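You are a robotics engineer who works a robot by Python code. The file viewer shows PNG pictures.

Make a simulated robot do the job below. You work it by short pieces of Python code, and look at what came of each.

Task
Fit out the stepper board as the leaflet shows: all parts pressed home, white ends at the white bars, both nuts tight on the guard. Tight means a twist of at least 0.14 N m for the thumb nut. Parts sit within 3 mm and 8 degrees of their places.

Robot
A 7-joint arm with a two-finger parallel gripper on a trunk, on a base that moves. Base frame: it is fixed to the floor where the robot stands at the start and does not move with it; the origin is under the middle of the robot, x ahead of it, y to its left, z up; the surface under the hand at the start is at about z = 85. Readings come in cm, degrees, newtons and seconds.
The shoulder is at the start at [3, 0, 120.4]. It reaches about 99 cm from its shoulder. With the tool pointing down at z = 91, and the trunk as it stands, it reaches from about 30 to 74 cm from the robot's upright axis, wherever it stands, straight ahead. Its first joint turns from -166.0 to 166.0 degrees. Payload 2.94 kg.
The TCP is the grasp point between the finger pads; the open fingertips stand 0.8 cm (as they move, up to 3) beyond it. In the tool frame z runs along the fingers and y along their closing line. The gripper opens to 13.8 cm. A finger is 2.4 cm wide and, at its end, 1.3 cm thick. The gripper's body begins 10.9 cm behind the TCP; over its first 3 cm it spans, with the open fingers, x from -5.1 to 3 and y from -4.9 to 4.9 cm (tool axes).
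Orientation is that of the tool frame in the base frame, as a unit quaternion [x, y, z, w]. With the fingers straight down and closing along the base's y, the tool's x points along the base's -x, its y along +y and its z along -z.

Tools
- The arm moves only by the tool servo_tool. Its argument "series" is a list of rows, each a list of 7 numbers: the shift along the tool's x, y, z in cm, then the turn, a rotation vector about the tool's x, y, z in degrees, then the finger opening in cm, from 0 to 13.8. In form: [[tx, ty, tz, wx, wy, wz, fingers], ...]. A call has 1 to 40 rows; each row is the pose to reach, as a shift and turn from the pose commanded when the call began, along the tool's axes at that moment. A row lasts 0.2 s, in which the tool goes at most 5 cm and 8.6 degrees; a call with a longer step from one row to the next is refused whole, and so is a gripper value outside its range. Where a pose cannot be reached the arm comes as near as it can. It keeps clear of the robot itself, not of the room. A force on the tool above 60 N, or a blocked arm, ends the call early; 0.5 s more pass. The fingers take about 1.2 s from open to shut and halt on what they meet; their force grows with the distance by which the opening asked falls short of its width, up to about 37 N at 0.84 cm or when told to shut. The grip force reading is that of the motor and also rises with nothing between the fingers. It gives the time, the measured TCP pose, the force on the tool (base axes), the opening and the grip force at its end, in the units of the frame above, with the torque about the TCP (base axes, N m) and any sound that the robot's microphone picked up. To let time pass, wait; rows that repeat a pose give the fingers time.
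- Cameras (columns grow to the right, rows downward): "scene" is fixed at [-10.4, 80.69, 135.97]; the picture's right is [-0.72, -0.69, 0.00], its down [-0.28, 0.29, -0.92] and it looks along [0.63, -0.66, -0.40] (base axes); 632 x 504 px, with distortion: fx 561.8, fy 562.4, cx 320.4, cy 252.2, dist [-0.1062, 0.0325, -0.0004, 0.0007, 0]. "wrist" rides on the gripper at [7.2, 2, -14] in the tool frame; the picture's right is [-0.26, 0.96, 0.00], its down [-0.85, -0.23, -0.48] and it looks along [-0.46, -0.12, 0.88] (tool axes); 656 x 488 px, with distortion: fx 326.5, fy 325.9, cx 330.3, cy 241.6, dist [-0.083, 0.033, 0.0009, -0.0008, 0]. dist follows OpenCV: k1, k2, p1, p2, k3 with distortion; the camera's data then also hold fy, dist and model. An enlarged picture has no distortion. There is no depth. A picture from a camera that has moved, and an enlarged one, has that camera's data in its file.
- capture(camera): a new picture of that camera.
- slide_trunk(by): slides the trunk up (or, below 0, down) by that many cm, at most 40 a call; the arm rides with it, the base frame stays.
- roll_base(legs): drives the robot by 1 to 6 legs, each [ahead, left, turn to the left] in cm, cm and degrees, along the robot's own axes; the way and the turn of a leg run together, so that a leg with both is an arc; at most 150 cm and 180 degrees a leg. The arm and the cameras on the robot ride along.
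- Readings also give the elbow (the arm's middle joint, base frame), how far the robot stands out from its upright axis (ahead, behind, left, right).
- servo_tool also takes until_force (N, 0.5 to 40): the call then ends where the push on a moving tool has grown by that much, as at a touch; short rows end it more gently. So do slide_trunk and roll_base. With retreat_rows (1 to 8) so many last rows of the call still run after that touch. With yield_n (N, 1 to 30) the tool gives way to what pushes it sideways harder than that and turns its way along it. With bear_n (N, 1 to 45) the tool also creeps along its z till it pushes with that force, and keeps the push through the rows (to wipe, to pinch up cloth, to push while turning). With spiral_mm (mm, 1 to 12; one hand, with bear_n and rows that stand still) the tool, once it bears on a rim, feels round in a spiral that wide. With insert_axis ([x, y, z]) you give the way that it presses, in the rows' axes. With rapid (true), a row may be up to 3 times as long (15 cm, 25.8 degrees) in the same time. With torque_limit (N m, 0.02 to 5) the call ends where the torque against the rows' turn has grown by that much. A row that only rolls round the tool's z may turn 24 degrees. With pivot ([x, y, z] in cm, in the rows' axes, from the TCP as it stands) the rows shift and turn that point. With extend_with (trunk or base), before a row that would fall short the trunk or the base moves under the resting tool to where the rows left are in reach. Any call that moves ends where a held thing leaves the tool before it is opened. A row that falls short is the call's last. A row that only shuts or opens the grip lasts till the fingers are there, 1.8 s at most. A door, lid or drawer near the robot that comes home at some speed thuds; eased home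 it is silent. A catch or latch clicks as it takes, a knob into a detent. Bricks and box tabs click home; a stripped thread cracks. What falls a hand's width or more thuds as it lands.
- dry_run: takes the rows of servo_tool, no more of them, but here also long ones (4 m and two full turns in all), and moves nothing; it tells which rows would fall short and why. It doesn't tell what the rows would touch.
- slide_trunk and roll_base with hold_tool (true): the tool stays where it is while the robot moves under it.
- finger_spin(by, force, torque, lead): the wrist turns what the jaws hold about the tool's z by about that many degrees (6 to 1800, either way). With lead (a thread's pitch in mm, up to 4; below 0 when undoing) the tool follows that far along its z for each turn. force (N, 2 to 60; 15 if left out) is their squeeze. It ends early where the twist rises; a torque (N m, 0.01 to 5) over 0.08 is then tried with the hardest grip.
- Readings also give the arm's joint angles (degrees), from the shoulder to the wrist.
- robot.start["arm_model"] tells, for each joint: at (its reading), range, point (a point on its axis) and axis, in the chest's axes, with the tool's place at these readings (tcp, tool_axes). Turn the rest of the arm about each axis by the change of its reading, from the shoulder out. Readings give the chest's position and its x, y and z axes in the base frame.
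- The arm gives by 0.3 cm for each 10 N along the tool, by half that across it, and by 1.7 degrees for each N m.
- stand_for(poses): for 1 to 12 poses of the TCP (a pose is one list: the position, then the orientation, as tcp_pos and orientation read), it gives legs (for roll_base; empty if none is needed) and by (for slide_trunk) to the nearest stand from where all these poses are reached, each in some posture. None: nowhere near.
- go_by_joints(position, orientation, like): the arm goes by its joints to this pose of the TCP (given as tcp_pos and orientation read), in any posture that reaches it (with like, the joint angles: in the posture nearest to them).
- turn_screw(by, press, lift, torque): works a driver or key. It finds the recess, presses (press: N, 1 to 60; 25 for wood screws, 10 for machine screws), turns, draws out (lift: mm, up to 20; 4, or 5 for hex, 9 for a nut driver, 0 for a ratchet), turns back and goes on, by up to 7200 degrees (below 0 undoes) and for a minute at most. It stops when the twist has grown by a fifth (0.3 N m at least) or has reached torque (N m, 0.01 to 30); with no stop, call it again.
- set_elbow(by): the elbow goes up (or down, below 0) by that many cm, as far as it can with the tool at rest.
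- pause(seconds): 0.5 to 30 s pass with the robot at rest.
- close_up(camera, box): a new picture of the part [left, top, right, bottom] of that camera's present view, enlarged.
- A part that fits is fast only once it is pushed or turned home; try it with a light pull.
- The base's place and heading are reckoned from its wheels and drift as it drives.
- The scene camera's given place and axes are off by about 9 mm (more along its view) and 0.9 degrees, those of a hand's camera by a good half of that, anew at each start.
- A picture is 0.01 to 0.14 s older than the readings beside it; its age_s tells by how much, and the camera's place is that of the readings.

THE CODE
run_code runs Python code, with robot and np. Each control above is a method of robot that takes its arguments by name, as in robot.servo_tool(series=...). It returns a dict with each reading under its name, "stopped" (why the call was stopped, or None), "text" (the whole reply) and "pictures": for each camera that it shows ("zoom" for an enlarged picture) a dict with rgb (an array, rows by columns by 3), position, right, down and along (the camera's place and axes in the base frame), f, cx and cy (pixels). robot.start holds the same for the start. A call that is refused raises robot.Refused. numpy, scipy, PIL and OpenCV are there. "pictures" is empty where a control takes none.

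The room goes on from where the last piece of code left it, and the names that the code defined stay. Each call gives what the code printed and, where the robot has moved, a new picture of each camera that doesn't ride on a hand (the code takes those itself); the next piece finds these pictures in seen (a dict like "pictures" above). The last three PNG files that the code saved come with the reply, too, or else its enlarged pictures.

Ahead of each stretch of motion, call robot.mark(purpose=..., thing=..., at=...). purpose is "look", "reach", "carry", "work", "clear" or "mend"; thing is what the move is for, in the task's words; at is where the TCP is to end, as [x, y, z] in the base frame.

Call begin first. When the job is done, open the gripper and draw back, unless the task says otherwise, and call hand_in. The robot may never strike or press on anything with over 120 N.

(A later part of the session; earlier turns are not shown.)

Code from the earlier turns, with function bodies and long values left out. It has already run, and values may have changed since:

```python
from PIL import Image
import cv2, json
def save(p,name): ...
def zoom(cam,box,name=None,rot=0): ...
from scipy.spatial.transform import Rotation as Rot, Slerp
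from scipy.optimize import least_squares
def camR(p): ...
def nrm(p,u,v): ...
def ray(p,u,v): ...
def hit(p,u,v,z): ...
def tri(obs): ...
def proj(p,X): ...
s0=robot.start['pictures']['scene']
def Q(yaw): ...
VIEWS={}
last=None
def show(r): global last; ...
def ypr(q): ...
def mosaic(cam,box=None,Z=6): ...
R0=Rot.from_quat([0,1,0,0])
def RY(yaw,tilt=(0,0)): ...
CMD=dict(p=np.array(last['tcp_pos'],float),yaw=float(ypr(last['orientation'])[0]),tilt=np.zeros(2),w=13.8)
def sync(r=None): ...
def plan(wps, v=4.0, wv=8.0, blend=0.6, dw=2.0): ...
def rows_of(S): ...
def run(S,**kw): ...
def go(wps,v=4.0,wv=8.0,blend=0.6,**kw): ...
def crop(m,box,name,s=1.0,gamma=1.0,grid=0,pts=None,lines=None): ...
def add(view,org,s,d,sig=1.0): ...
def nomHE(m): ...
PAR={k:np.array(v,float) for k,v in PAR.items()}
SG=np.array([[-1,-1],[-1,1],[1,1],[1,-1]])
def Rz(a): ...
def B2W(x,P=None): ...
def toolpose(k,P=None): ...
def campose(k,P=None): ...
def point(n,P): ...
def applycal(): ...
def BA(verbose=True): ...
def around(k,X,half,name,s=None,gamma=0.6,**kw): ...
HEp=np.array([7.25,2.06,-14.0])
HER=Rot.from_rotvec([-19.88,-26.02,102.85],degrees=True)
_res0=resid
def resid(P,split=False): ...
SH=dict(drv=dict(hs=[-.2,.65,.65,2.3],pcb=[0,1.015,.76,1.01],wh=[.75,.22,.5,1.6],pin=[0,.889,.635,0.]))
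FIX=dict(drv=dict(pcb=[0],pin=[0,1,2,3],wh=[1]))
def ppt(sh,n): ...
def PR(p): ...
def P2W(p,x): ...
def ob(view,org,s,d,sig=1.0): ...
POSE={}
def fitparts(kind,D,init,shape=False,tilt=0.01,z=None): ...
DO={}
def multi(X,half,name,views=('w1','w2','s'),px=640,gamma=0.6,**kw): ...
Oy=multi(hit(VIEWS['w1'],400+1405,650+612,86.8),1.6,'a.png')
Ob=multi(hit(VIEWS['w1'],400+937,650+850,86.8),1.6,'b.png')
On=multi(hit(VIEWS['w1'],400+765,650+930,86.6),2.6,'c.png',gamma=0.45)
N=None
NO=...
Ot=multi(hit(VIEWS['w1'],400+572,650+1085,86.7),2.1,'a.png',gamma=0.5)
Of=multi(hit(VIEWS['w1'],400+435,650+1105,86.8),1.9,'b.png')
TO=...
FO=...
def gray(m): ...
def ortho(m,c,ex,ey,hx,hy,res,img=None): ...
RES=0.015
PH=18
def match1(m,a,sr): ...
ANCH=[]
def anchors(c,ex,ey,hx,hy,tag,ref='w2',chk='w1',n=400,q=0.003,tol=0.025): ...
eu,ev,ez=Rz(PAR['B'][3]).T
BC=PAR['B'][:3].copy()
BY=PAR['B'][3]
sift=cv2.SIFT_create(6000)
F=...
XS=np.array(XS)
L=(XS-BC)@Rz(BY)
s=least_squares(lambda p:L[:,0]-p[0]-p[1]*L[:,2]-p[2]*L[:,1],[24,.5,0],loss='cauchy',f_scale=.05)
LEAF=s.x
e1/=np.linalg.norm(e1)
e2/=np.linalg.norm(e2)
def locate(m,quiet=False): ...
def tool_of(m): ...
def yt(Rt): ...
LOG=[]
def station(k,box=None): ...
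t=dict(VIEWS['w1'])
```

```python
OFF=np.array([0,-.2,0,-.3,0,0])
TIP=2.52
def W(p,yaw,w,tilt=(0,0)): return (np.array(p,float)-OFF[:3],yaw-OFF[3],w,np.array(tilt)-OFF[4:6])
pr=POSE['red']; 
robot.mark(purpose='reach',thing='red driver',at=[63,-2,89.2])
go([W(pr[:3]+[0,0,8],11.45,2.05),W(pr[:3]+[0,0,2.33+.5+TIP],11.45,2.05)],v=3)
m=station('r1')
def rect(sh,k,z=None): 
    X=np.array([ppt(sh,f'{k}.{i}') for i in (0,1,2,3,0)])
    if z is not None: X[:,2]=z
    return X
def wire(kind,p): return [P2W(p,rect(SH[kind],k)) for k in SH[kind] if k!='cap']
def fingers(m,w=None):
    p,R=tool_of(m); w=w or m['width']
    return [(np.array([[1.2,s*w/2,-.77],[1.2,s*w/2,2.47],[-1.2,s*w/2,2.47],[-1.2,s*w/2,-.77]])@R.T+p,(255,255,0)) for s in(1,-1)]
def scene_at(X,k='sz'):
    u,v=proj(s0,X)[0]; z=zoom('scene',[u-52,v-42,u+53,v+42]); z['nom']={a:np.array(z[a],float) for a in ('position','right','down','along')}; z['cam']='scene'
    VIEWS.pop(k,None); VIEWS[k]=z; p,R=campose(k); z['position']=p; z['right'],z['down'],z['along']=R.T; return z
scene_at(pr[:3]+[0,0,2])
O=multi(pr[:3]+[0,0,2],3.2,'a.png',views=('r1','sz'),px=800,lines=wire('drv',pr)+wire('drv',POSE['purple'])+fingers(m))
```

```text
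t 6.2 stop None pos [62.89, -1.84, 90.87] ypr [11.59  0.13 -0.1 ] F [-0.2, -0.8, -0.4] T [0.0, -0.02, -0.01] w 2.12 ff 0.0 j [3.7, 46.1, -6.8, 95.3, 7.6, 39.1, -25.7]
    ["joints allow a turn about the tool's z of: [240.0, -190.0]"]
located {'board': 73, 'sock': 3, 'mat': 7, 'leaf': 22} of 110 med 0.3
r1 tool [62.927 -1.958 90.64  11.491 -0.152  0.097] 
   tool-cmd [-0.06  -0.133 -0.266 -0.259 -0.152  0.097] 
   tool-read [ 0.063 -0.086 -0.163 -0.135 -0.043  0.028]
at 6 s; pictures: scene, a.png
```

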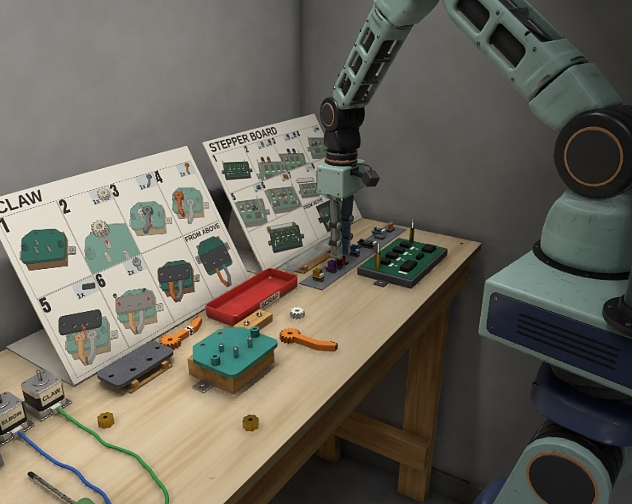

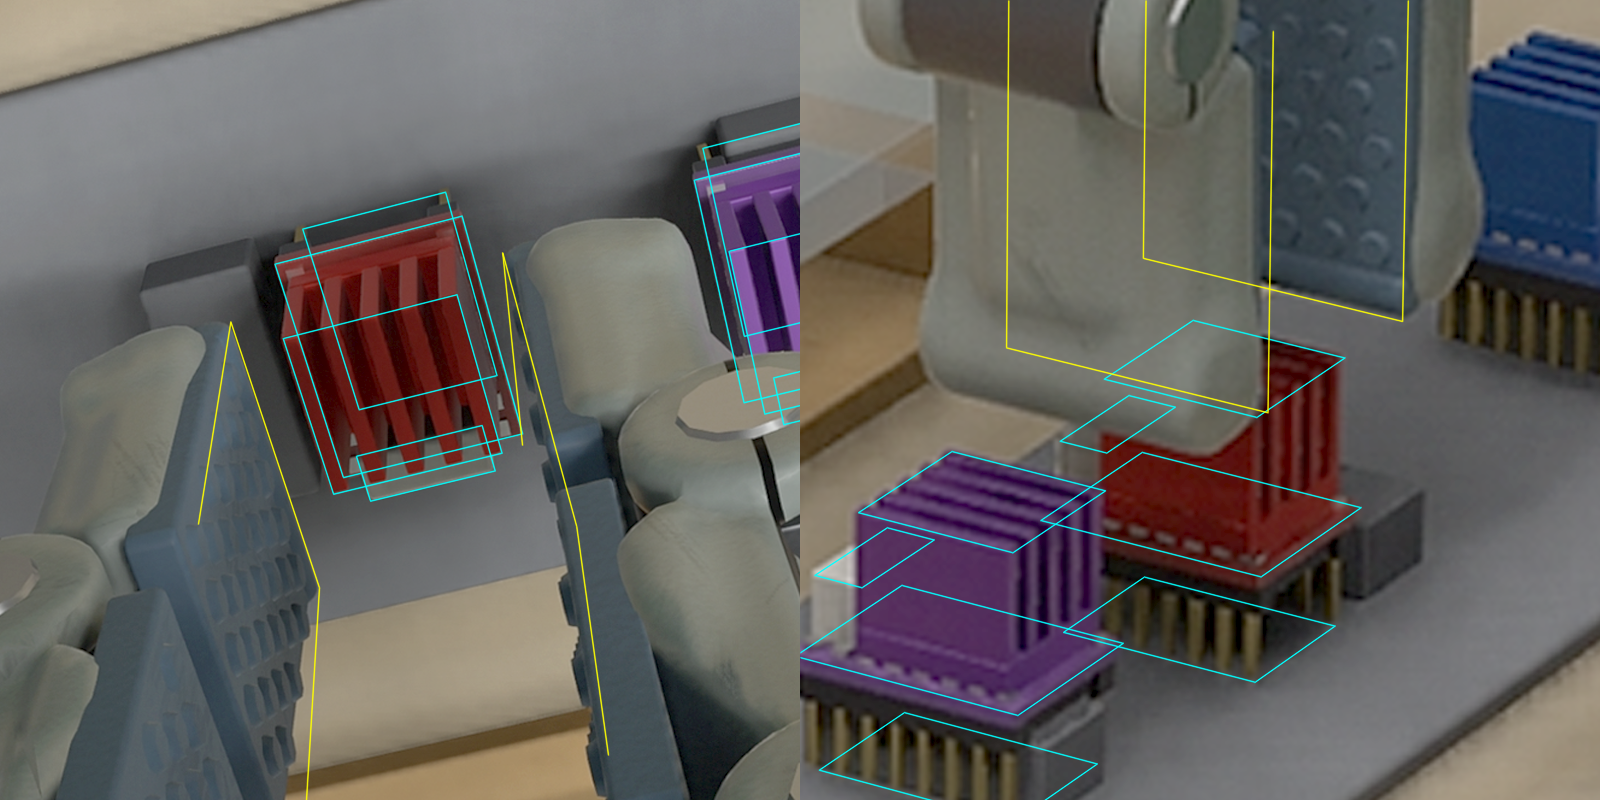

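```python
def setoff(m):
    global OFF
    OFF=m['tool']-m['cmd']; OFF[4:]=0
def grip(w,n=1): return run([np.r_[CMD['p'],CMD['yaw'],w,CMD['tilt']]]*n)
def down_grip(p,yaw,wclose=0,v=1.0):
    S=plan([W(p,yaw,CMD['w'])],v=v,blend=0.4); e=S[-1].copy(); e[4]=wclose
    return run(np.vstack([S,S[-1],e]))
setoff(m)
r=down_grip(pr[:3]+[0,0,1.17+TIP],11.5)
m=station('r2')
scene_at(pr[:3]+[0,0,2])
O=multi(pr[:3]+[0,0,1.3],2.0,'a.png',views=('r2','sz'),px=800,gamma=.5,pts=np.vstack(wire('drv',pr)),lines=fingers(m))
```

```text
t 7.6 stop None pos [63.09, -1.68, 89.38] ypr [11.59  0.13 -0.1 ] F [0.3, -0.2, -0.6] T [0.03, 0.03, 0.01] w 1.39 ff 36.2 j [3.8, 47.6, -6.6, 94.9, 7.7, 38.0, -25.8]
    ['mean force: [0.07, -0.23, -0.17]', "joints allow a turn about the tool's z of: [240.0, -190.0]"]
located {'board': 58, 'sock': 2, 'mat': 4, 'leaf': 21} of 92 med 0.38
r2 tool [62.978 -1.915 89.404 11.508 -0.141  0.079] 
   tool-cmd [-0.07  -0.024 -0.109 -0.251 -0.141  0.079] 
   tool-read [-0.036 -0.168 -0.049 -0.074 -0.013 -0.029]
at 8 s; pictures: scene, a.png
```

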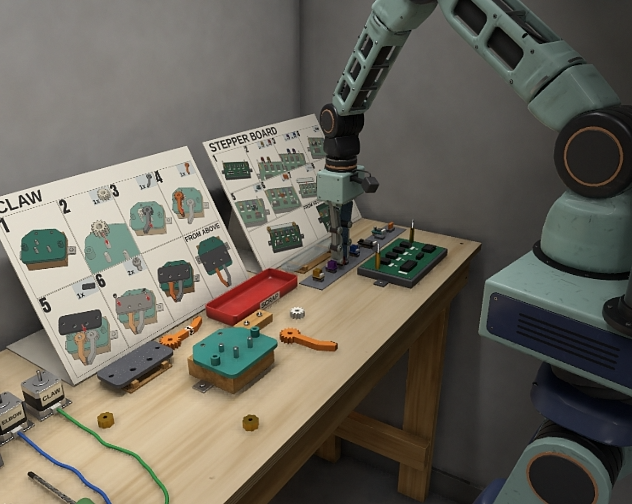

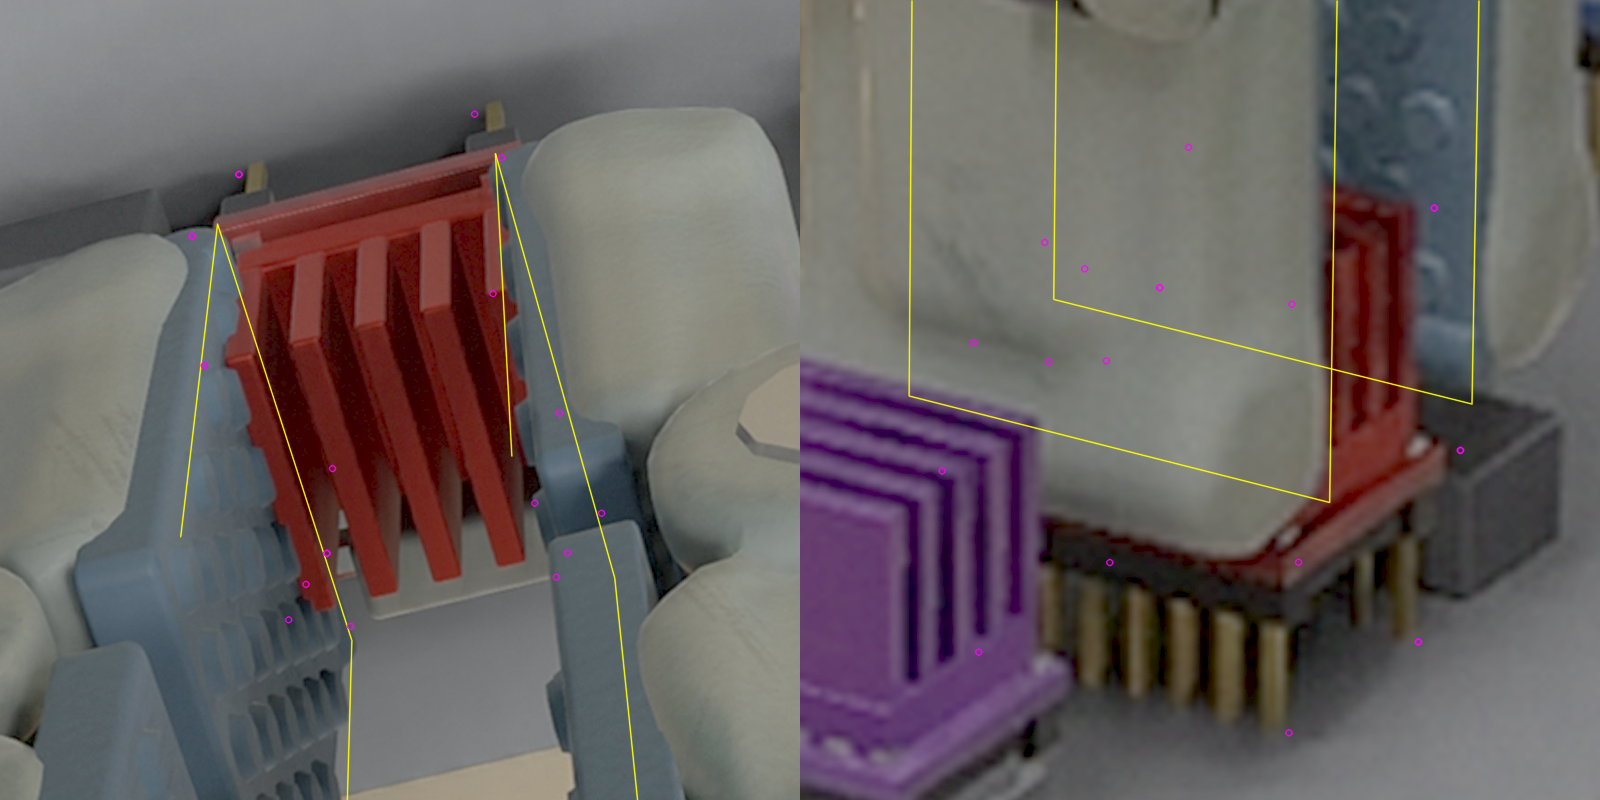

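```python
SH['drv']['fin']=np.array([-.196,.701,.07,2.327])
def held(kind,name,obs,k,init,tilt=1.0):
    fitparts(kind,{name+'_h':obs},{name+'_h':init},tilt=tilt); p=POSE[name+'_h']; pt,Rt=tool_of(VIEWS[k])
    H=(Rt.T@(p[:3]-pt),Rt.T@PR(p)); print('in tool',H[0],(R0*Rot.from_matrix(H[1])).as_euler('ZYX',degrees=True)); return H
H=held('drv','red',ob(*O['r2'],dict(pin=[(257,164),(493,104)],pcb=[(214,227)],hs=[(225,354),N,N,(314,612)],fin=[(355,328),(387,320),(461,577),(433,583)],wh=[N,N,N,(374,619)]),1.5)+ob(*O['sz'],dict(pin=[(1403,637),(1273,727)],pcb=[(1446,445),(1285,557)],hs=[(1419,202)])),'r2',pr)
pt,Rt=tool_of(m); a=np.linspace(0,2*np.pi,40)
Ls=[(np.c_[a*0+1.15,s*2.085+.81*np.cos(a),-1.17+.81*np.sin(a)]@Rt.T+pt) for s in(1,-1)]
O2=multi(pt+Rt@[1,0,-1.2],3.6,'a.png',views=('r2',),px=1000,gamma=.5,lines=Ls,pts=[pt+Rt@[1.344,s*2.085,-1.17] for s in (1,-1)])
print(PAR['k1'],PAR['pL'],PAR['pR'],PAR['sX'],PAR['sA'])
Ls=[B2W(np.c_[PAR['pL'][0]+rr*np.cos(a),PAR['pL'][1]+rr*np.sin(a),a*0+z]) for rr,z in((.25,5.45),(.25,3.62),(.5,3.62))]
multi(B2W([2.2,8.6,4.6]),1.4,'b.png',px=450,lines=Ls);
```

```text
rms 0.67 max 1.45
red_h [62.923 -1.91  85.615 11.554  0.043  0.195] +- [0.012 0.01  0.02  0.307 0.273 0.295]
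in tool [0.046 0.024 3.789] [0.047 0.076 0.204]
[ 1.35   2.596 -1.178] [2.208 8.585] [ 2.184 -8.601] [2.202 5.396] [ 2.2   -5.403]
at 8 s; pictures: a.png, b.png
```

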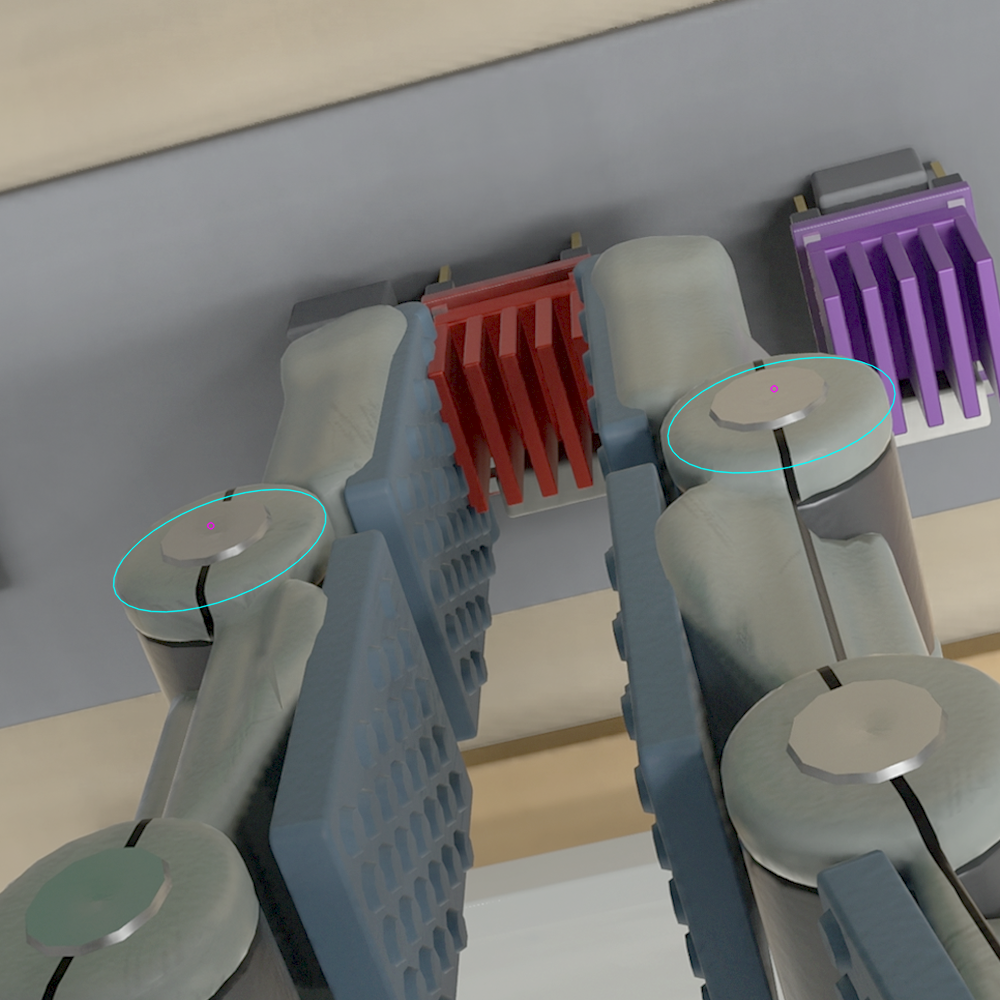

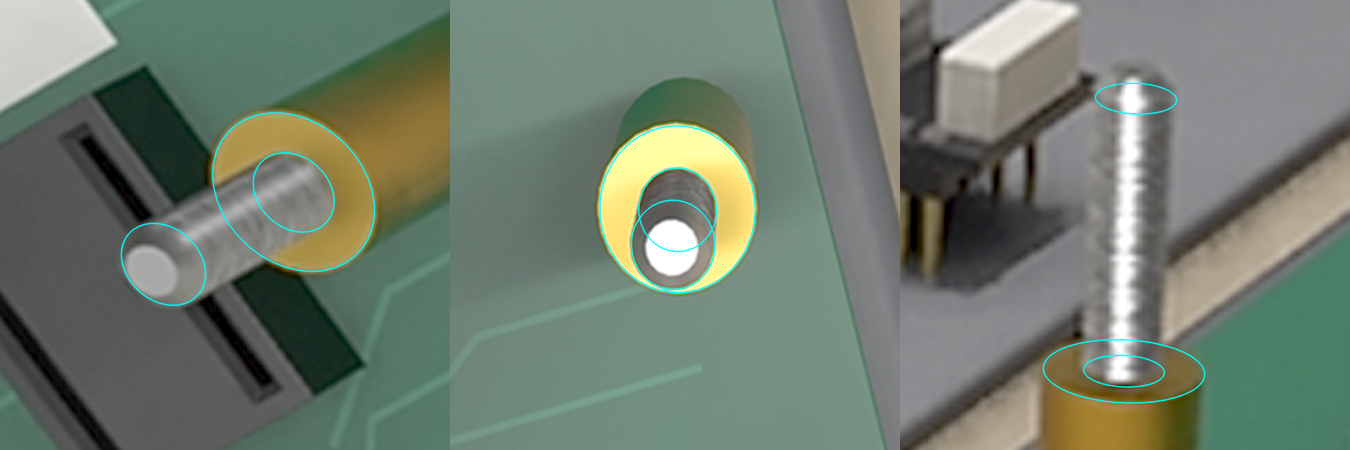

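```python
def rows_of(S):
    Rc=RY(CMD['yaw'],CMD['tilt']); rows=[]; prev=np.zeros(3)
    for s in S:
        rv=(Rc.inv()*RY(s[3],s[5:7])).as_rotvec(degrees=True); n=np.linalg.norm(rv)
        if n>1:
            alt=rv/n*(n-360)
            if np.linalg.norm(alt-prev)<np.linalg.norm(rv-prev): rv=alt
        prev=rv; rows.append([round(float(x),4) for x in np.r_[Rc.inv().apply(s[:3]-CMD['p']),rv,np.clip(s[4],0,13.8)]])
    return rows
SOCK=dict(red=([2.2,5.398],180),yellow=([2.2,1.796],180),blue=([2.2,-1.804],180),purple=([2.2,-5.402],180),nano=(PAR['sN'][:2],90),teal=(PAR['sT'][:2],-90),fuse=(PAR['sF'][:2],180))
def target(name,H,h,near):
    # tool pose that puts the pin tips h above the socket's top
    uv,a=SOCK[name]; dy=(R0*Rot.from_matrix(H[1])).as_euler('ZYX',degrees=True)[0]
    yaw=BY+a-dy; yaw+=360*round((near-yaw)/360)
    return B2W([uv[0],uv[1],.84+h])-RY(yaw).apply(H[0]),yaw
p,yaw=target('red',H,.5,-168); print(p,yaw)
OFF=np.array([-.05,-.1,-.15,-.25,0,0])
c=CMD['p']+OFF[:3]
S=plan([W(c+[0,0,3.2],11.5,0),W([c[0]-1.5,c[1]-1,96.6],-25,0),W([p[0],p[1],96.6],yaw+6,0),W(p+[0,0,2.6],yaw,0),W(p,yaw,0)],v=1.6,wv=8.3)
print(len(S),robot.dry_run(series=rows_of(S))['text'])
robot.mark(purpose='carry',thing='red driver',at=[float(x) for x in p-[0,0,.5]])
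r=run(S)
m=station('r3')
def heldpose(m,H):
    pt,Rt=tool_of(m); R=Rot.from_matrix(Rt@H[1]); y=R.as_euler('ZYX',degrees=True)[0]
    return np.r_[pt+Rt@H[0],y,(R*Rot.from_euler('z',-y,degrees=True)).as_rotvec(degrees=True)[:2]]
def err(name,p):
    uv,a=SOCK[name]; e=(p[:3]-BC)@Rz(BY)-[uv[0],uv[1],.84]; print(name,'vs socket (u,v,above top)',e,'yaw',round((p[3]-BY-a+180)%360-180,2),'tilt',p[4:6]); return e
def sockwire(k): return [(np.array([point(f'{k}.{i}',PAR) for i in(0,1,2,3,0)]),(255,255,0))]
hp=heldpose(m,H); err('red',hp); scene_at(hp[:3])
O=multi(hp[:3]+[0,0,.5],2.4,'a.png',views=('r3','sz'),px=800,gamma=.45,pts=np.vstack(wire('drv',hp)),lines=sockwire('sX'))
```

```text
[54.776 -6.862 92.405] -168.6120025103786
28 every row is in reach
t 13.7 stop None pos [54.6, -6.78, 92.55] ypr [-168.41   -0.11   -0.01] F [0.2, -0.5, 0.0] T [-0.01, 0.0, -0.01] w 1.39 ff 37.1 j [-20.1, 47.3, -46.6, 111.1, 49.7, 44.4, 112.7]
    ["joints allow a turn about the tool's z of: [70.0, -360.0]"]
located {'board': 69, 'sock': 1} of 73 med 0.49
r3 tool [  54.572   -6.815   92.428 -168.379    0.177    0.079] 
   tool-cmd [-0.253 -0.053 -0.127 -0.017  0.177  0.079] 
   tool-read [ 0.01  -0.232 -0.069 -0.082  0.138 -0.031]
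red vs socket (u,v,above top) [-0.193  0.099  0.523] yaw 0.23 tilt [-0.008 -0.036]
at 14 s; pictures: scene, a.png
```

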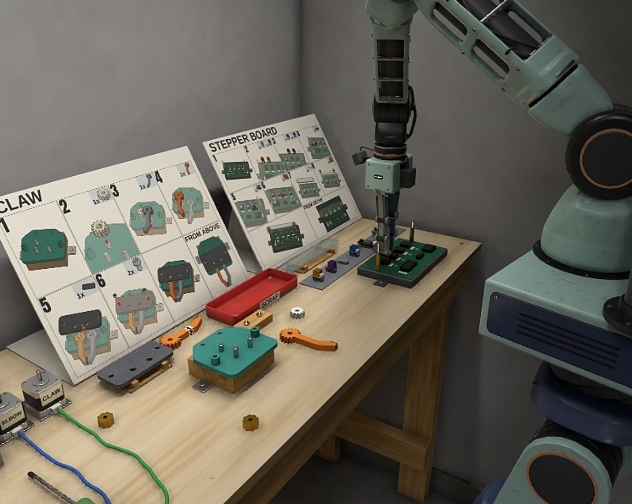

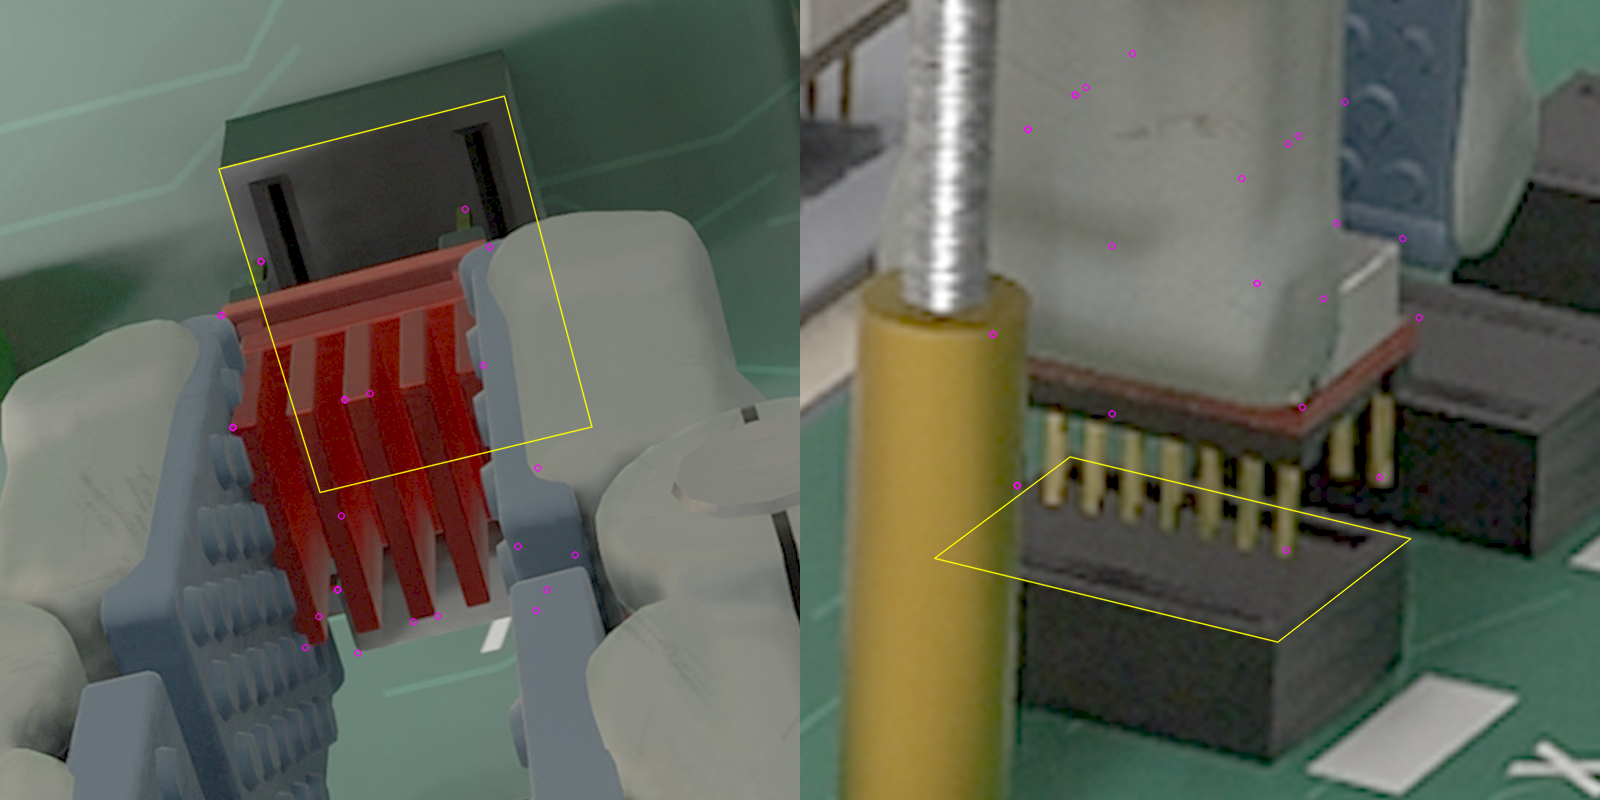

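```python
print(last['elbow'])
setoff(m)
p,yaw=target('red',H,0,-168)
def row(p,yaw,w): a=W(p,yaw,w); return np.r_[a[0],a[1],a[2],a[3]]
r=run([row(p+[0,0,h],yaw,0) for h in (.35,.2,.1,0,-.1,-.2,-.3)],until_force=4)
BOX=[150,0,520,330]
def check(k,kind,name,H,sock,half=2.0,px=700):
    global m,hp,O
    m=station(k); hp=heldpose(m,H); e=err(name,hp); scene_at(hp[:3])
    O=multi(hp[:3]+[0,0,.7],half,'a.png',views=(k,'sz'),px=px,gamma=.45,pts=np.vstack(wire(kind,hp)),lines=sockwire(sock)); return e
e=check('r4','drv','red',H,'sX')
```

```text
[37.72, 13.29, 143.16]
t 15.2 stop None pos [54.92, -6.68, 91.93] ypr [-168.75   -0.11   -0.01] F [-0.1, 0.2, 2.4] T [0.0, -0.02, 0.0] w 1.39 ff 36.6 j [-19.7, 48.1, -46.1, 110.6, 50.3, 44.2, 113.0]
    ["joints allow a turn about the tool's z of: [70.0, -360.0]"]
located {'board': 69, 'mat': 1} of 72 med 0.49
r4 tool [  54.81    -6.78    91.927 -168.82     0.118    0.074] 
   tool-cmd [-0.219  0.028  0.195 -0.225  0.118  0.074] 
   tool-read [-0.035 -0.174 -0.028 -0.08   0.115 -0.059]
red vs socket (u,v,above top) [0.046 0.081 0.022] yaw -0.21 tilt [-0.067 -0.04 ]
at 15 s; pictures: scene, a.png
```

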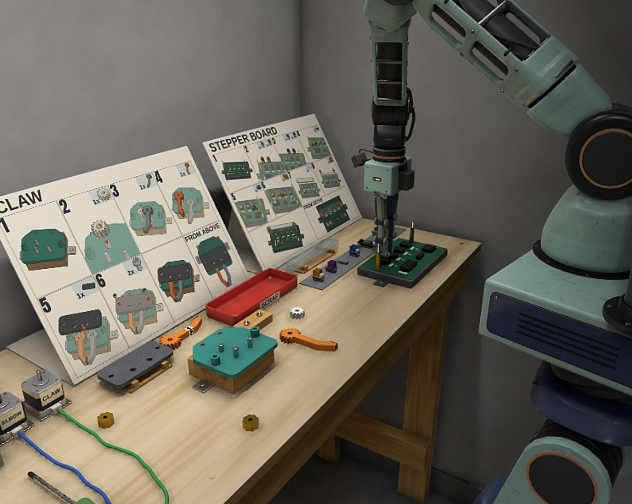

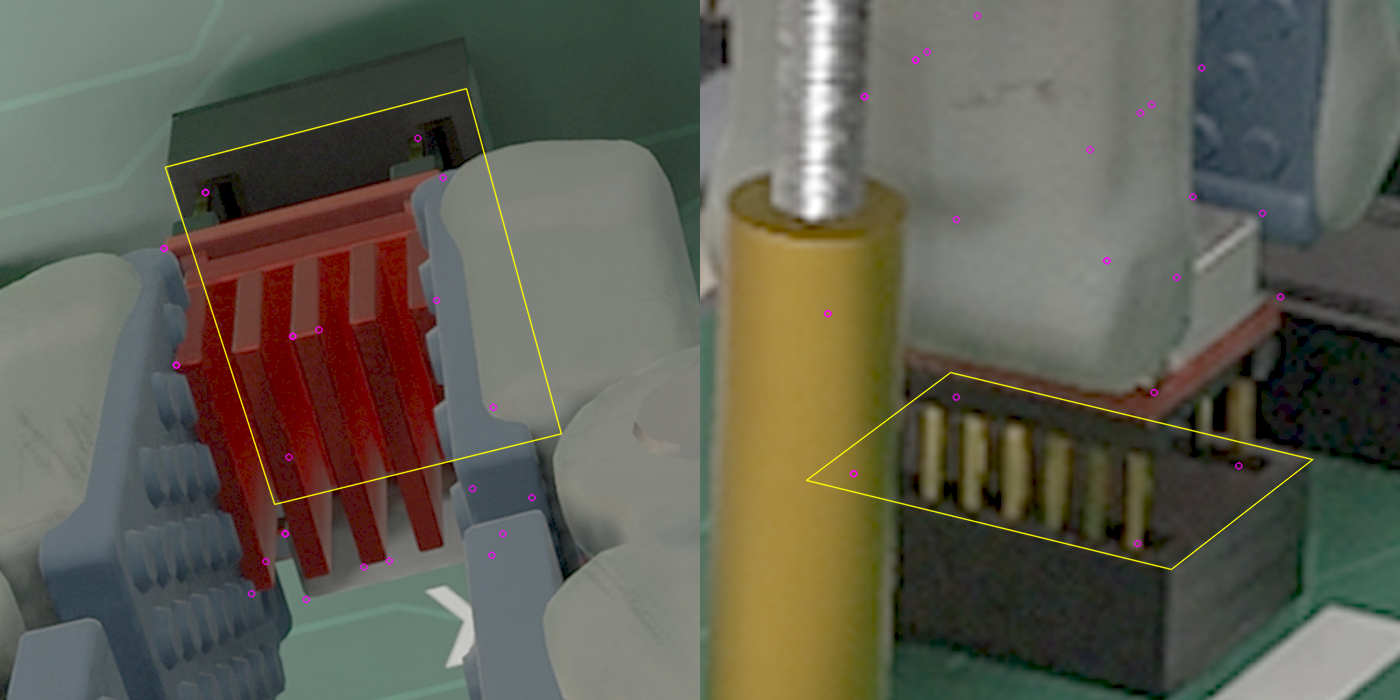

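```python
robot.mark(purpose='work',thing='red driver',at=[float(x) for x in p-[0,0,.6]])
def rel(L,**kw):
    # rows as (du,dv,dz[,width[,dyaw]]) in board axes from the commanded pose
    return run([np.r_[CMD['p']+eu*d[0]+ev*d[1]+ez*d[2],CMD['yaw']+(d[4] if len(d)>4 else 0),d[3] if len(d)>3 else CMD['w'],CMD['tilt']] for d in L],**kw)
r=rel([(-.02,-.08,.03),(-.04,-.15,0),(-.04,-.15,-.1),(-.04,-.15,-.2)])
e=check('r5','drv','red',H,'sX',px=500)
```

```text
t 16.4 stop None pos [54.93, -6.83, 91.49] ypr [-168.75   -0.23   -0.02] F [-0.2, -0.2, 1.0] T [0.02, -0.04, 0.01] w 1.39 ff 36.6 j [-19.2, 48.6, -45.7, 110.4, 50.6, 43.9, 112.6]
    ["joints allow a turn about the tool's z of: [70.0, -360.0]"]
located {'board': 70} of 72 med 0.41
r5 tool [  54.819   -6.917   91.443 -168.839    0.102    0.321] 
   tool-cmd [-0.2    0.046 -0.089 -0.243  0.102  0.321] 
   tool-read [-0.019 -0.187  0.011 -0.113  0.07   0.082]
red vs socket (u,v,above top) [ 0.012 -0.052 -0.463] yaw -0.23 tilt [-0.083  0.207]
at 16 s; pictures: scene, a.png
```

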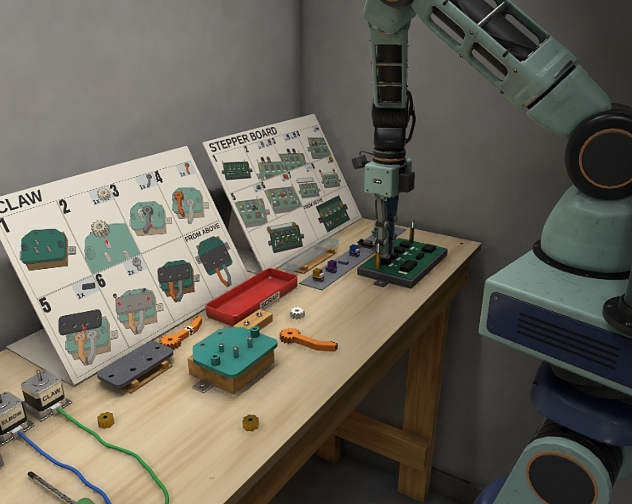

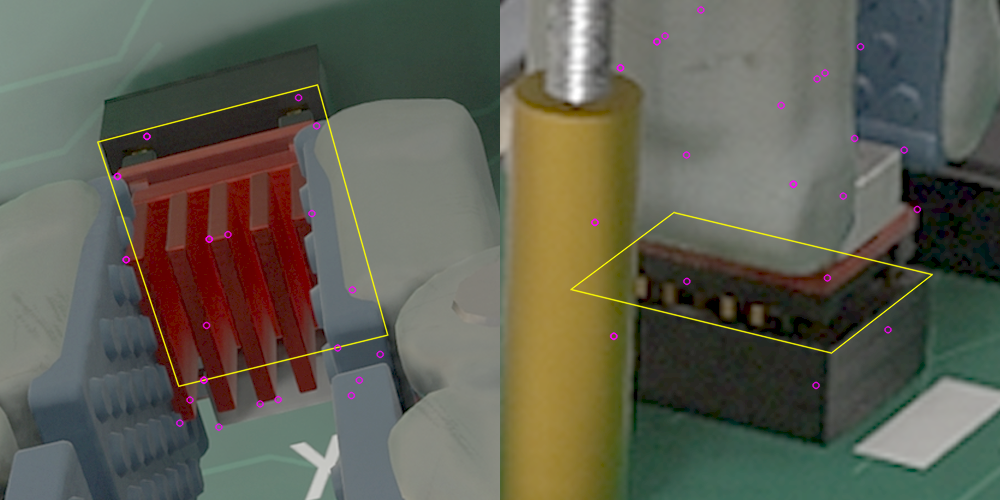

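```python
r=rel([(0,0,-z) for z in (.2,.4,.6,.75,.9)],until_force=32)
e=check('r6','drv','red',H,'sX',px=500)
```

```text
t 17.6 stop None pos [54.91, -6.76, 91.39] ypr [-168.75    0.24   -0.09] F [-0.6, 1.0, 18.2] T [0.1, 0.03, 0.09] w 1.39 ff 36.7 j [-18.8, 48.7, -45.3, 110.4, 51.1, 43.6, 112.1]
    ["joints allow a turn about the tool's z of: [70.0, -360.0]", 'heard: snap']
located {'board': 69} of 72 med 0.44
r6 tool [  54.805   -6.899   91.345 -168.858    0.217   -0.07 ] 
   tool-cmd [-0.214  0.064  0.712 -0.263  0.217 -0.07 ] 
   tool-read [-0.062 -0.17  -0.076 -0.148  0.117  0.076]
red vs socket (u,v,above top) [ 0.029 -0.03  -0.56 ] yaw -0.25 tilt [ 0.032 -0.184]
at 18 s; pictures: scene, a.png
```

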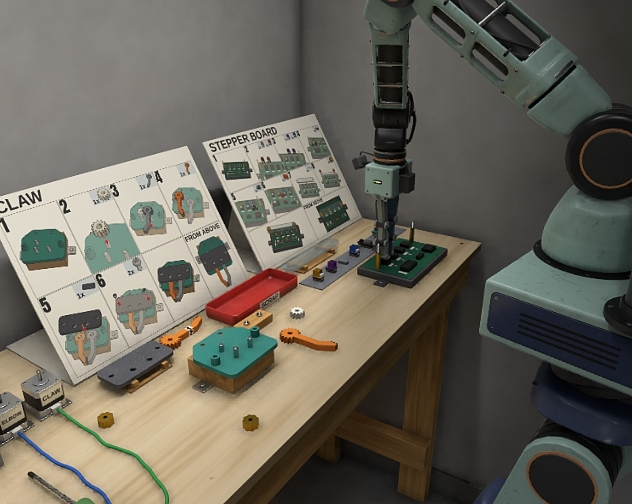

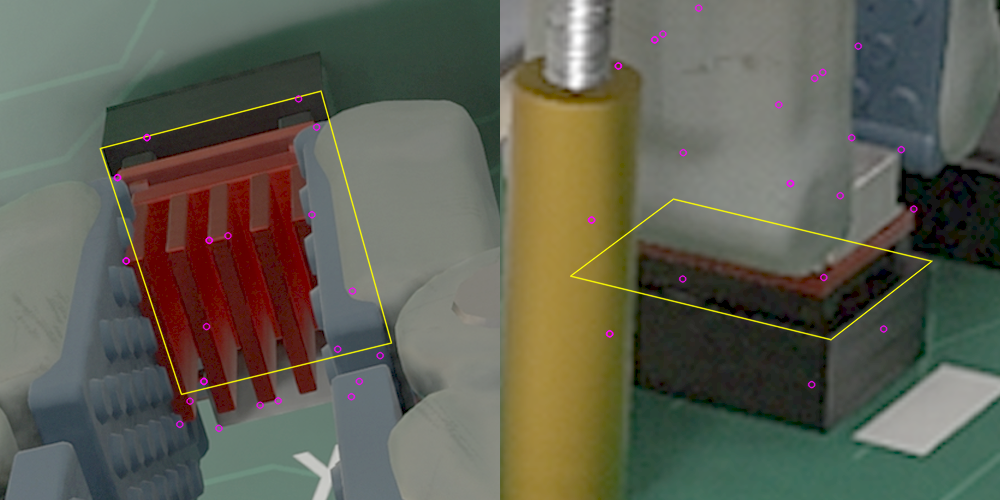

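```python
r=rel([(0,0,z) for z in (.5,.85,1.02,1.02,1.02)])
def quick(k='q',box=None):
    m=station(k,box); return m
m=quick(); err('red',heldpose(m,H));
```

```text
t 18.7 stop None pos [54.92, -6.75, 91.39] ypr [-168.75    0.      0.  ] F [1.3, 0.3, -5.6] T [0.01, -0.1, 0.04] w 1.39 ff 36.3 j [-19.1, 48.5, -45.4, 110.7, 50.8, 43.5, 112.3]
    ['mean force: [0.65, 0.22, -5.15]', "joints allow a turn about the tool's z of: [70.0, -360.0]"]
located {'board': 69} of 71 med 0.51
q tool [  54.813   -6.896   91.33  -168.782    0.103    0.106] 
   tool-cmd [-0.206  0.068 -0.322 -0.187  0.103  0.106] 
   tool-read [-0.037 -0.218 -0.063 -0.117  0.1    0.119]
red vs socket (u,v,above top) [ 0.025 -0.033 -0.575] yaw -0.17 tilt [-0.081 -0.008]
at 19 s; pictures: scene, 669_zoom.png, 670_zoom.png, 671_zoom.png
```

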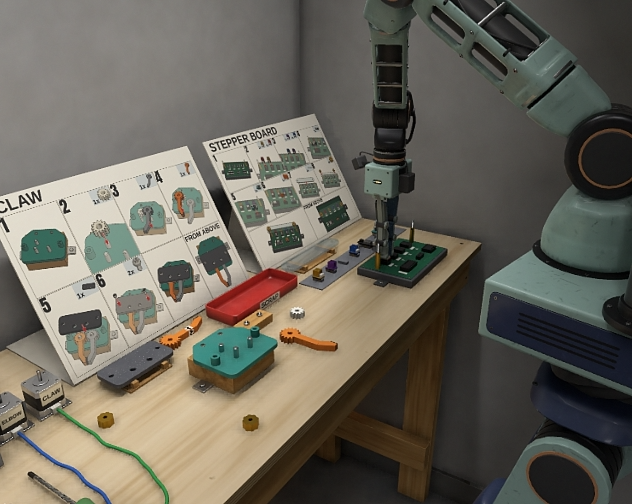

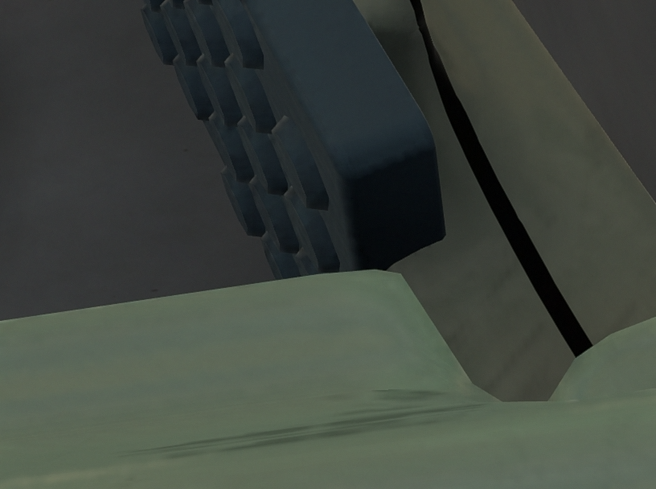

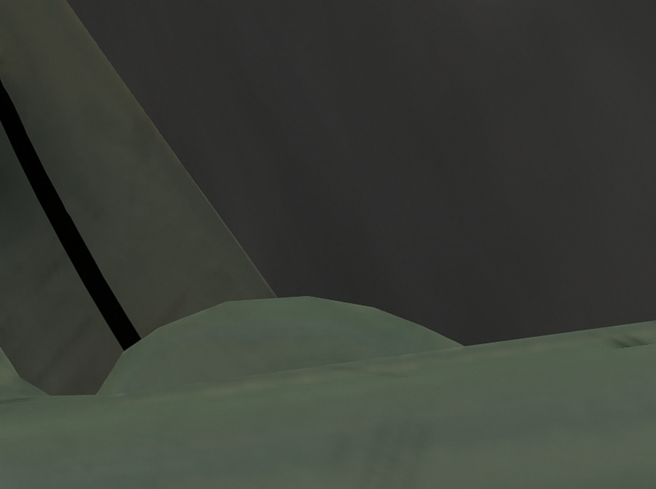

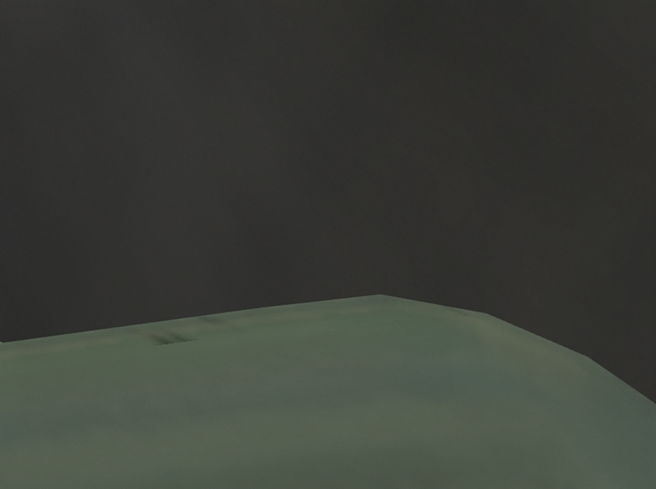

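```python
robot.mark(purpose='clear',thing='red driver',at=[54.8,-6.9,97])
r=rel([(-.04,-.08,-.15,1.72),(-.04,-.1,-.15,1.75)])
py=POSE['yellow']; OFF=np.array([-.2,-.05,-.13,-.15,0,0]); c=CMD['p']+OFF[:3]
robot.mark(purpose='reach',thing='yellow driver',at=[float(x) for x in py[:3]+[0,0,3.75]])
r=go([W(c+[0,0,2],-168.7,1.75),W(c+[0,0,5.5],-168.7,1.75),W(c+eu*4+ev*1+[0,0,6],-168.7,2.3),W(py[:3]+[0,0,9.5],-168.6,2.3),W(py[:3]+[0,0,5.4],-168.6,2.3)],v=2.6)
def hover(k,kind,p,half=2.6,px=600):
    global m,O
    m=station(k); scene_at(p[:3]+[0,0,2]); print('tool - part (u,v,z)',(m['tool'][:3]-p[:3])@Rz(BY))
    O=multi(p[:3]+[0,0,1.6],half,'a.png',views=(k,'sz'),px=px,gamma=.55,pts=np.vstack(wire(kind,p)),lines=fingers(m))
hover('y1','drv',py)
```

```text
t 19.4 stop None pos [54.93, -7.07, 91.64] ypr [-168.75    0.      0.  ] F [-0.4, 0.5, 0.6] T [0.04, -0.01, 0.0] w 1.69 ff 0.5 j [-18.9, 48.5, -45.5, 110.5, 50.7, 43.7, 112.3]
    ["joints allow a turn about the tool's z of: [70.0, -360.0]"]
t 22.3 stop None pos [61.68, 6.52, 91.03] ypr [-168.75    0.      0.  ] F [-0.2, 0.2, 0.4] T [0.02, 0.04, 0.01] w 2.27 ff 0.0 j [-33.1, 53.8, -45.5, 100.0, 50.1, 48.5, 132.7]
    ["joints allow a turn about the tool's z of: [50.0, -360.0]"]
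located {'board': 51, 'leaf': 1} of 54 med 0.51
y1 tool [  61.491    6.383   90.898 -168.762    0.053   -0.083] 
   tool-cmd [-0.172  0.028 -0.309 -0.312  0.053 -0.083] 
   tool-read [-0.149 -0.195 -0.06  -0.051  0.075  0.006]
tool - part (u,v,z) [0.042 0.071 5.221]
at 22 s; pictures: scene, a.png
```

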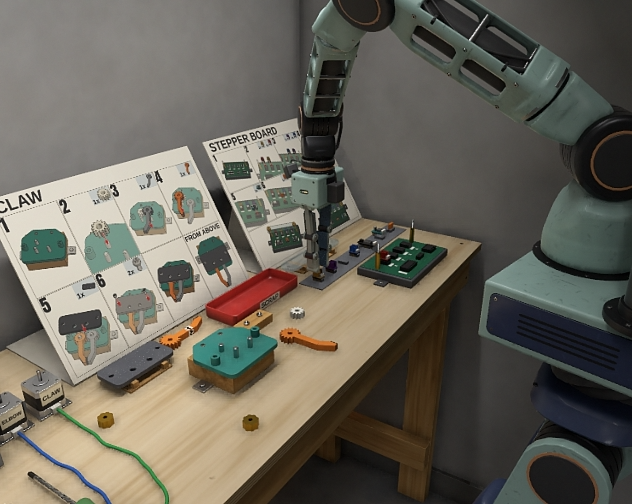

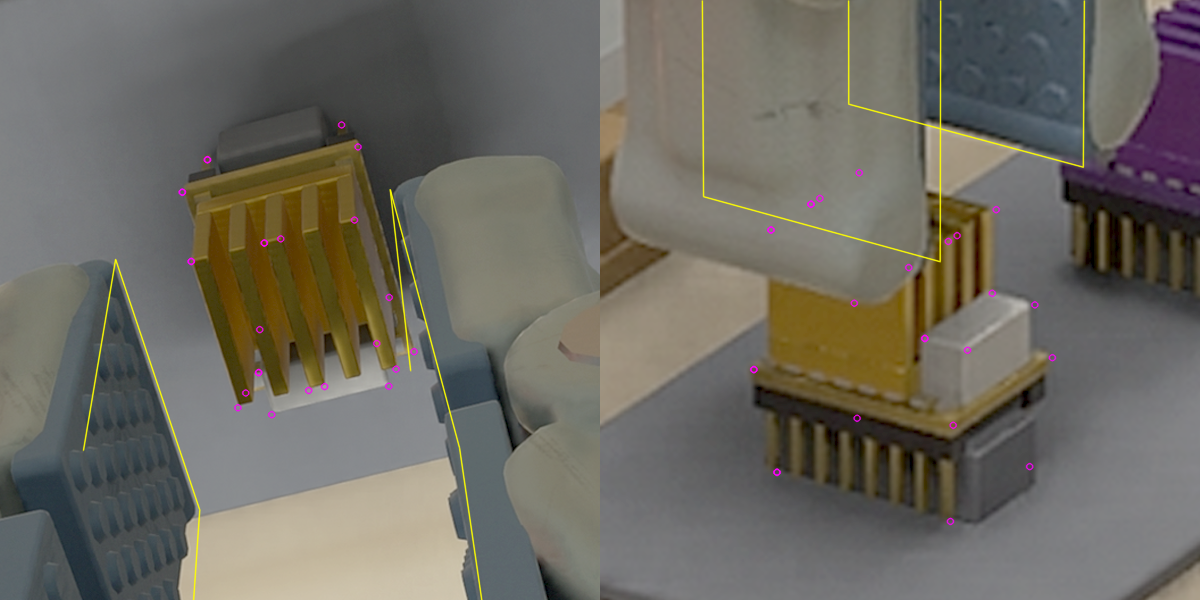

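```python
setoff(m); OFF[2]=-.2
r=down_grip(py[:3]+[0,0,3.75],-168.6)
assert 1.2<r['width']<1.5
def UV(u,v,z): x=B2W([u,v,0]); x[2]=z; return x
H=(np.array([0,0.0,3.77]),H[1])
p,yaw=target('yellow',H,.45,-168)
robot.mark(purpose='carry',thing='yellow driver',at=[float(x) for x in p-[0,0,.45]])
c0=CMD['p'].copy(); OFF=np.array([-.2,.05,-.15,-.2,0,0]); c=c0+OFF[:3]
r=go([W(c+[0,0,3],yaw,0),W(UV(10.6,14.5,94.6),yaw,0),W(UV(7.3,3.5,94.8),yaw,0),W([p[0],p[1],94.8],yaw,0),W(p,yaw,0)],v=2.0)
e=check('y2','drv','yellow',H,'sY')
```

```text
t 23.8 stop None pos [61.53, 6.22, 89.67] ypr [-168.41    0.11    0.01] F [-0.4, 0.3, 0.2] T [0.03, -0.02, 0.03] w 1.38 ff 37.0 j [-32.1, 54.9, -44.2, 100.2, 51.1, 47.1, 131.3]
    ['mean force: [-0.2, -0.08, -0.22]', "joints allow a turn about the tool's z of: [50.0, -360.0]"]
t 27.2 stop None pos [55.5, -10.26, 92.59] ypr [-168.41    0.11    0.01] F [0.0, 0.5, 0.2] T [0.0, -0.01, -0.01] w 1.38 ff 37.3 j [-15.1, 49.1, -46.5, 107.2, 49.4, 46.3, 110.0]
    ["joints allow a turn about the tool's z of: [70.0, -360.0]"]
located {'board': 43, 'mat': 1} of 46 med 0.5
y2 tool [  55.413  -10.389   92.409 -168.327   -0.008   -0.326] 
   tool-cmd [-0.327  0.067 -0.077  0.085 -0.008 -0.326] 
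   tool-read [-0.047 -0.201 -0.083  0.032 -0.024 -0.174]
yellow vs socket (u,v,above top) [-0.1    0.037  0.523] yaw 0.29 tilt [-0.192 -0.441]
at 27 s; pictures: scene, a.png
```

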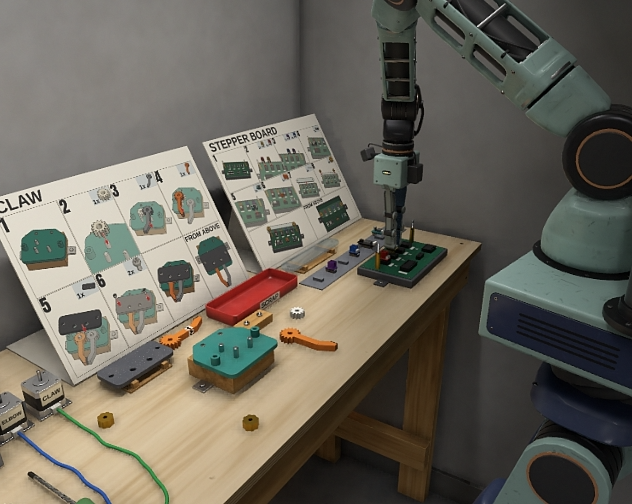

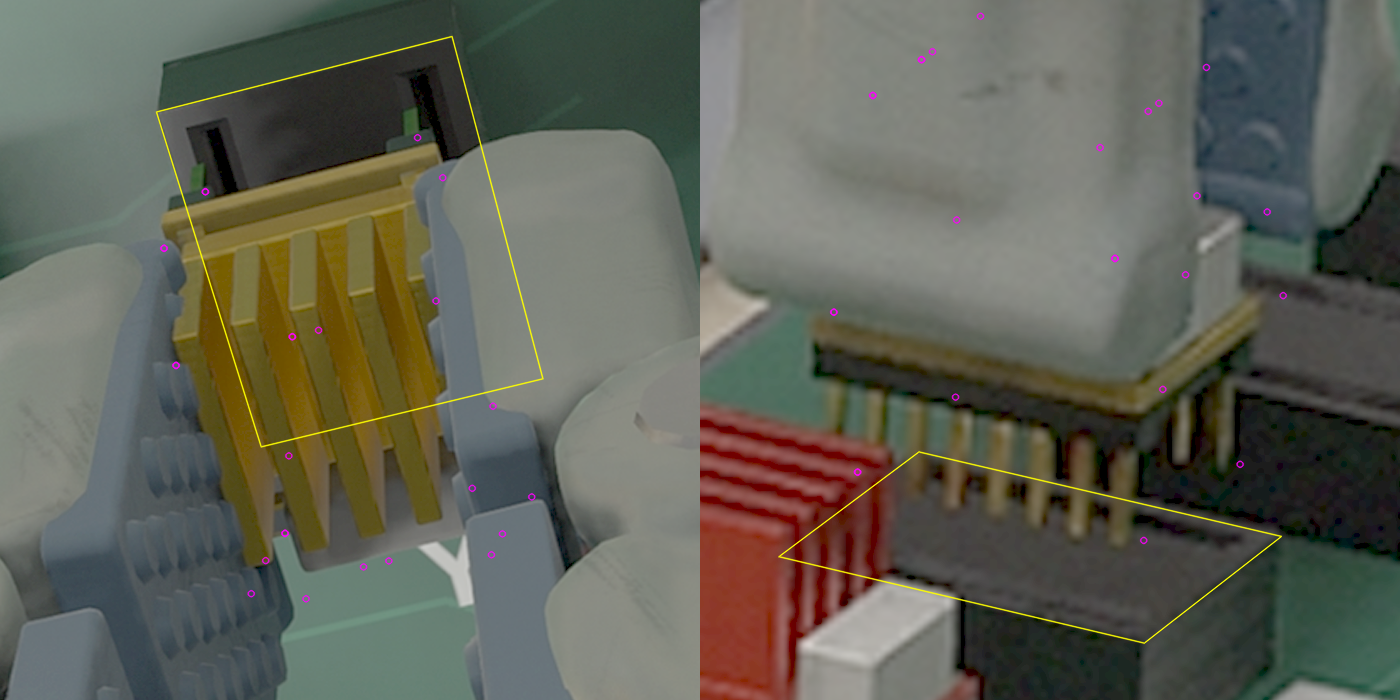

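```python
H=held('drv','yellow',ob(*O['y2'],dict(pin=[(198,166),(411,110)],pcb=[(162,222),(440,152)],hs=[(174,340),N,N,(247,567)],fin=[(291,309),(316,303),(385,532),(361,537)],wh=[N,N,N,(302,574)]),1.5)+ob(*O['sz'],dict(pin=[N,N,(1223,471),(1122,545)],pcb=[(813,319),N,(1264,299),(1142,396)],wh=[N,N,(1245,219)])),'y2',hp)
e=err('yellow',POSE['yellow_h'])
def lower(e,depth=.4,dy=0):
    hs=np.r_[e[2]-.12,np.arange(e[2]-.25,-depth,-.13),-depth]
    return rel([(-e[0],-e[1],h-e[2],CMD['w'],dy) for h in hs],until_force=7)
robot.mark(purpose='work',thing='yellow driver',at=[float(x) for x in p-[0,0,1.05]])
r=lower(e,dy=-.2)
e=check('y3','drv','yellow',H,'sY',px=450)
```

```text
rms 0.47 max 1.06
yellow_h [  55.563  -10.367   88.568 -168.403    0.274   -0.571] +- [0.011 0.009 0.013 0.277 0.261 0.277]
in tool [0.131 0.004 3.842] [-0.078  0.297 -0.227]
yellow vs socket (u,v,above top) [0.031 0.034 0.452] yaw 0.16 tilt [ 0.274 -0.571]
t 29.1 stop None pos [55.52, -10.37, 91.61] ypr [-168.86   -0.1    -0.13] F [-2.4, 0.7, 1.1] T [0.01, 0.14, 0.01] w 1.38 ff 37.1 j [-14.4, 50.2, -45.8, 106.7, 50.1, 45.9, 110.2]
    ["joints allow a turn about the tool's z of: [70.0, -360.0]"]
located {'board': 45, 'mat': 1} of 48 med 0.51
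y3 tool [  55.463  -10.462   91.532 -168.843    0.09    -0.047] 
   tool-cmd [-0.253  0.034 -0.102 -0.231  0.09  -0.047] 
   tool-read [-0.066 -0.194 -0.067 -0.038 -0.04  -0.171]
yellow vs socket (u,v,above top) [ 0.049 -0.038 -0.426] yaw -0.36 tilt [ 0.369 -0.296]
at 29 s; pictures: scene, a.png
```

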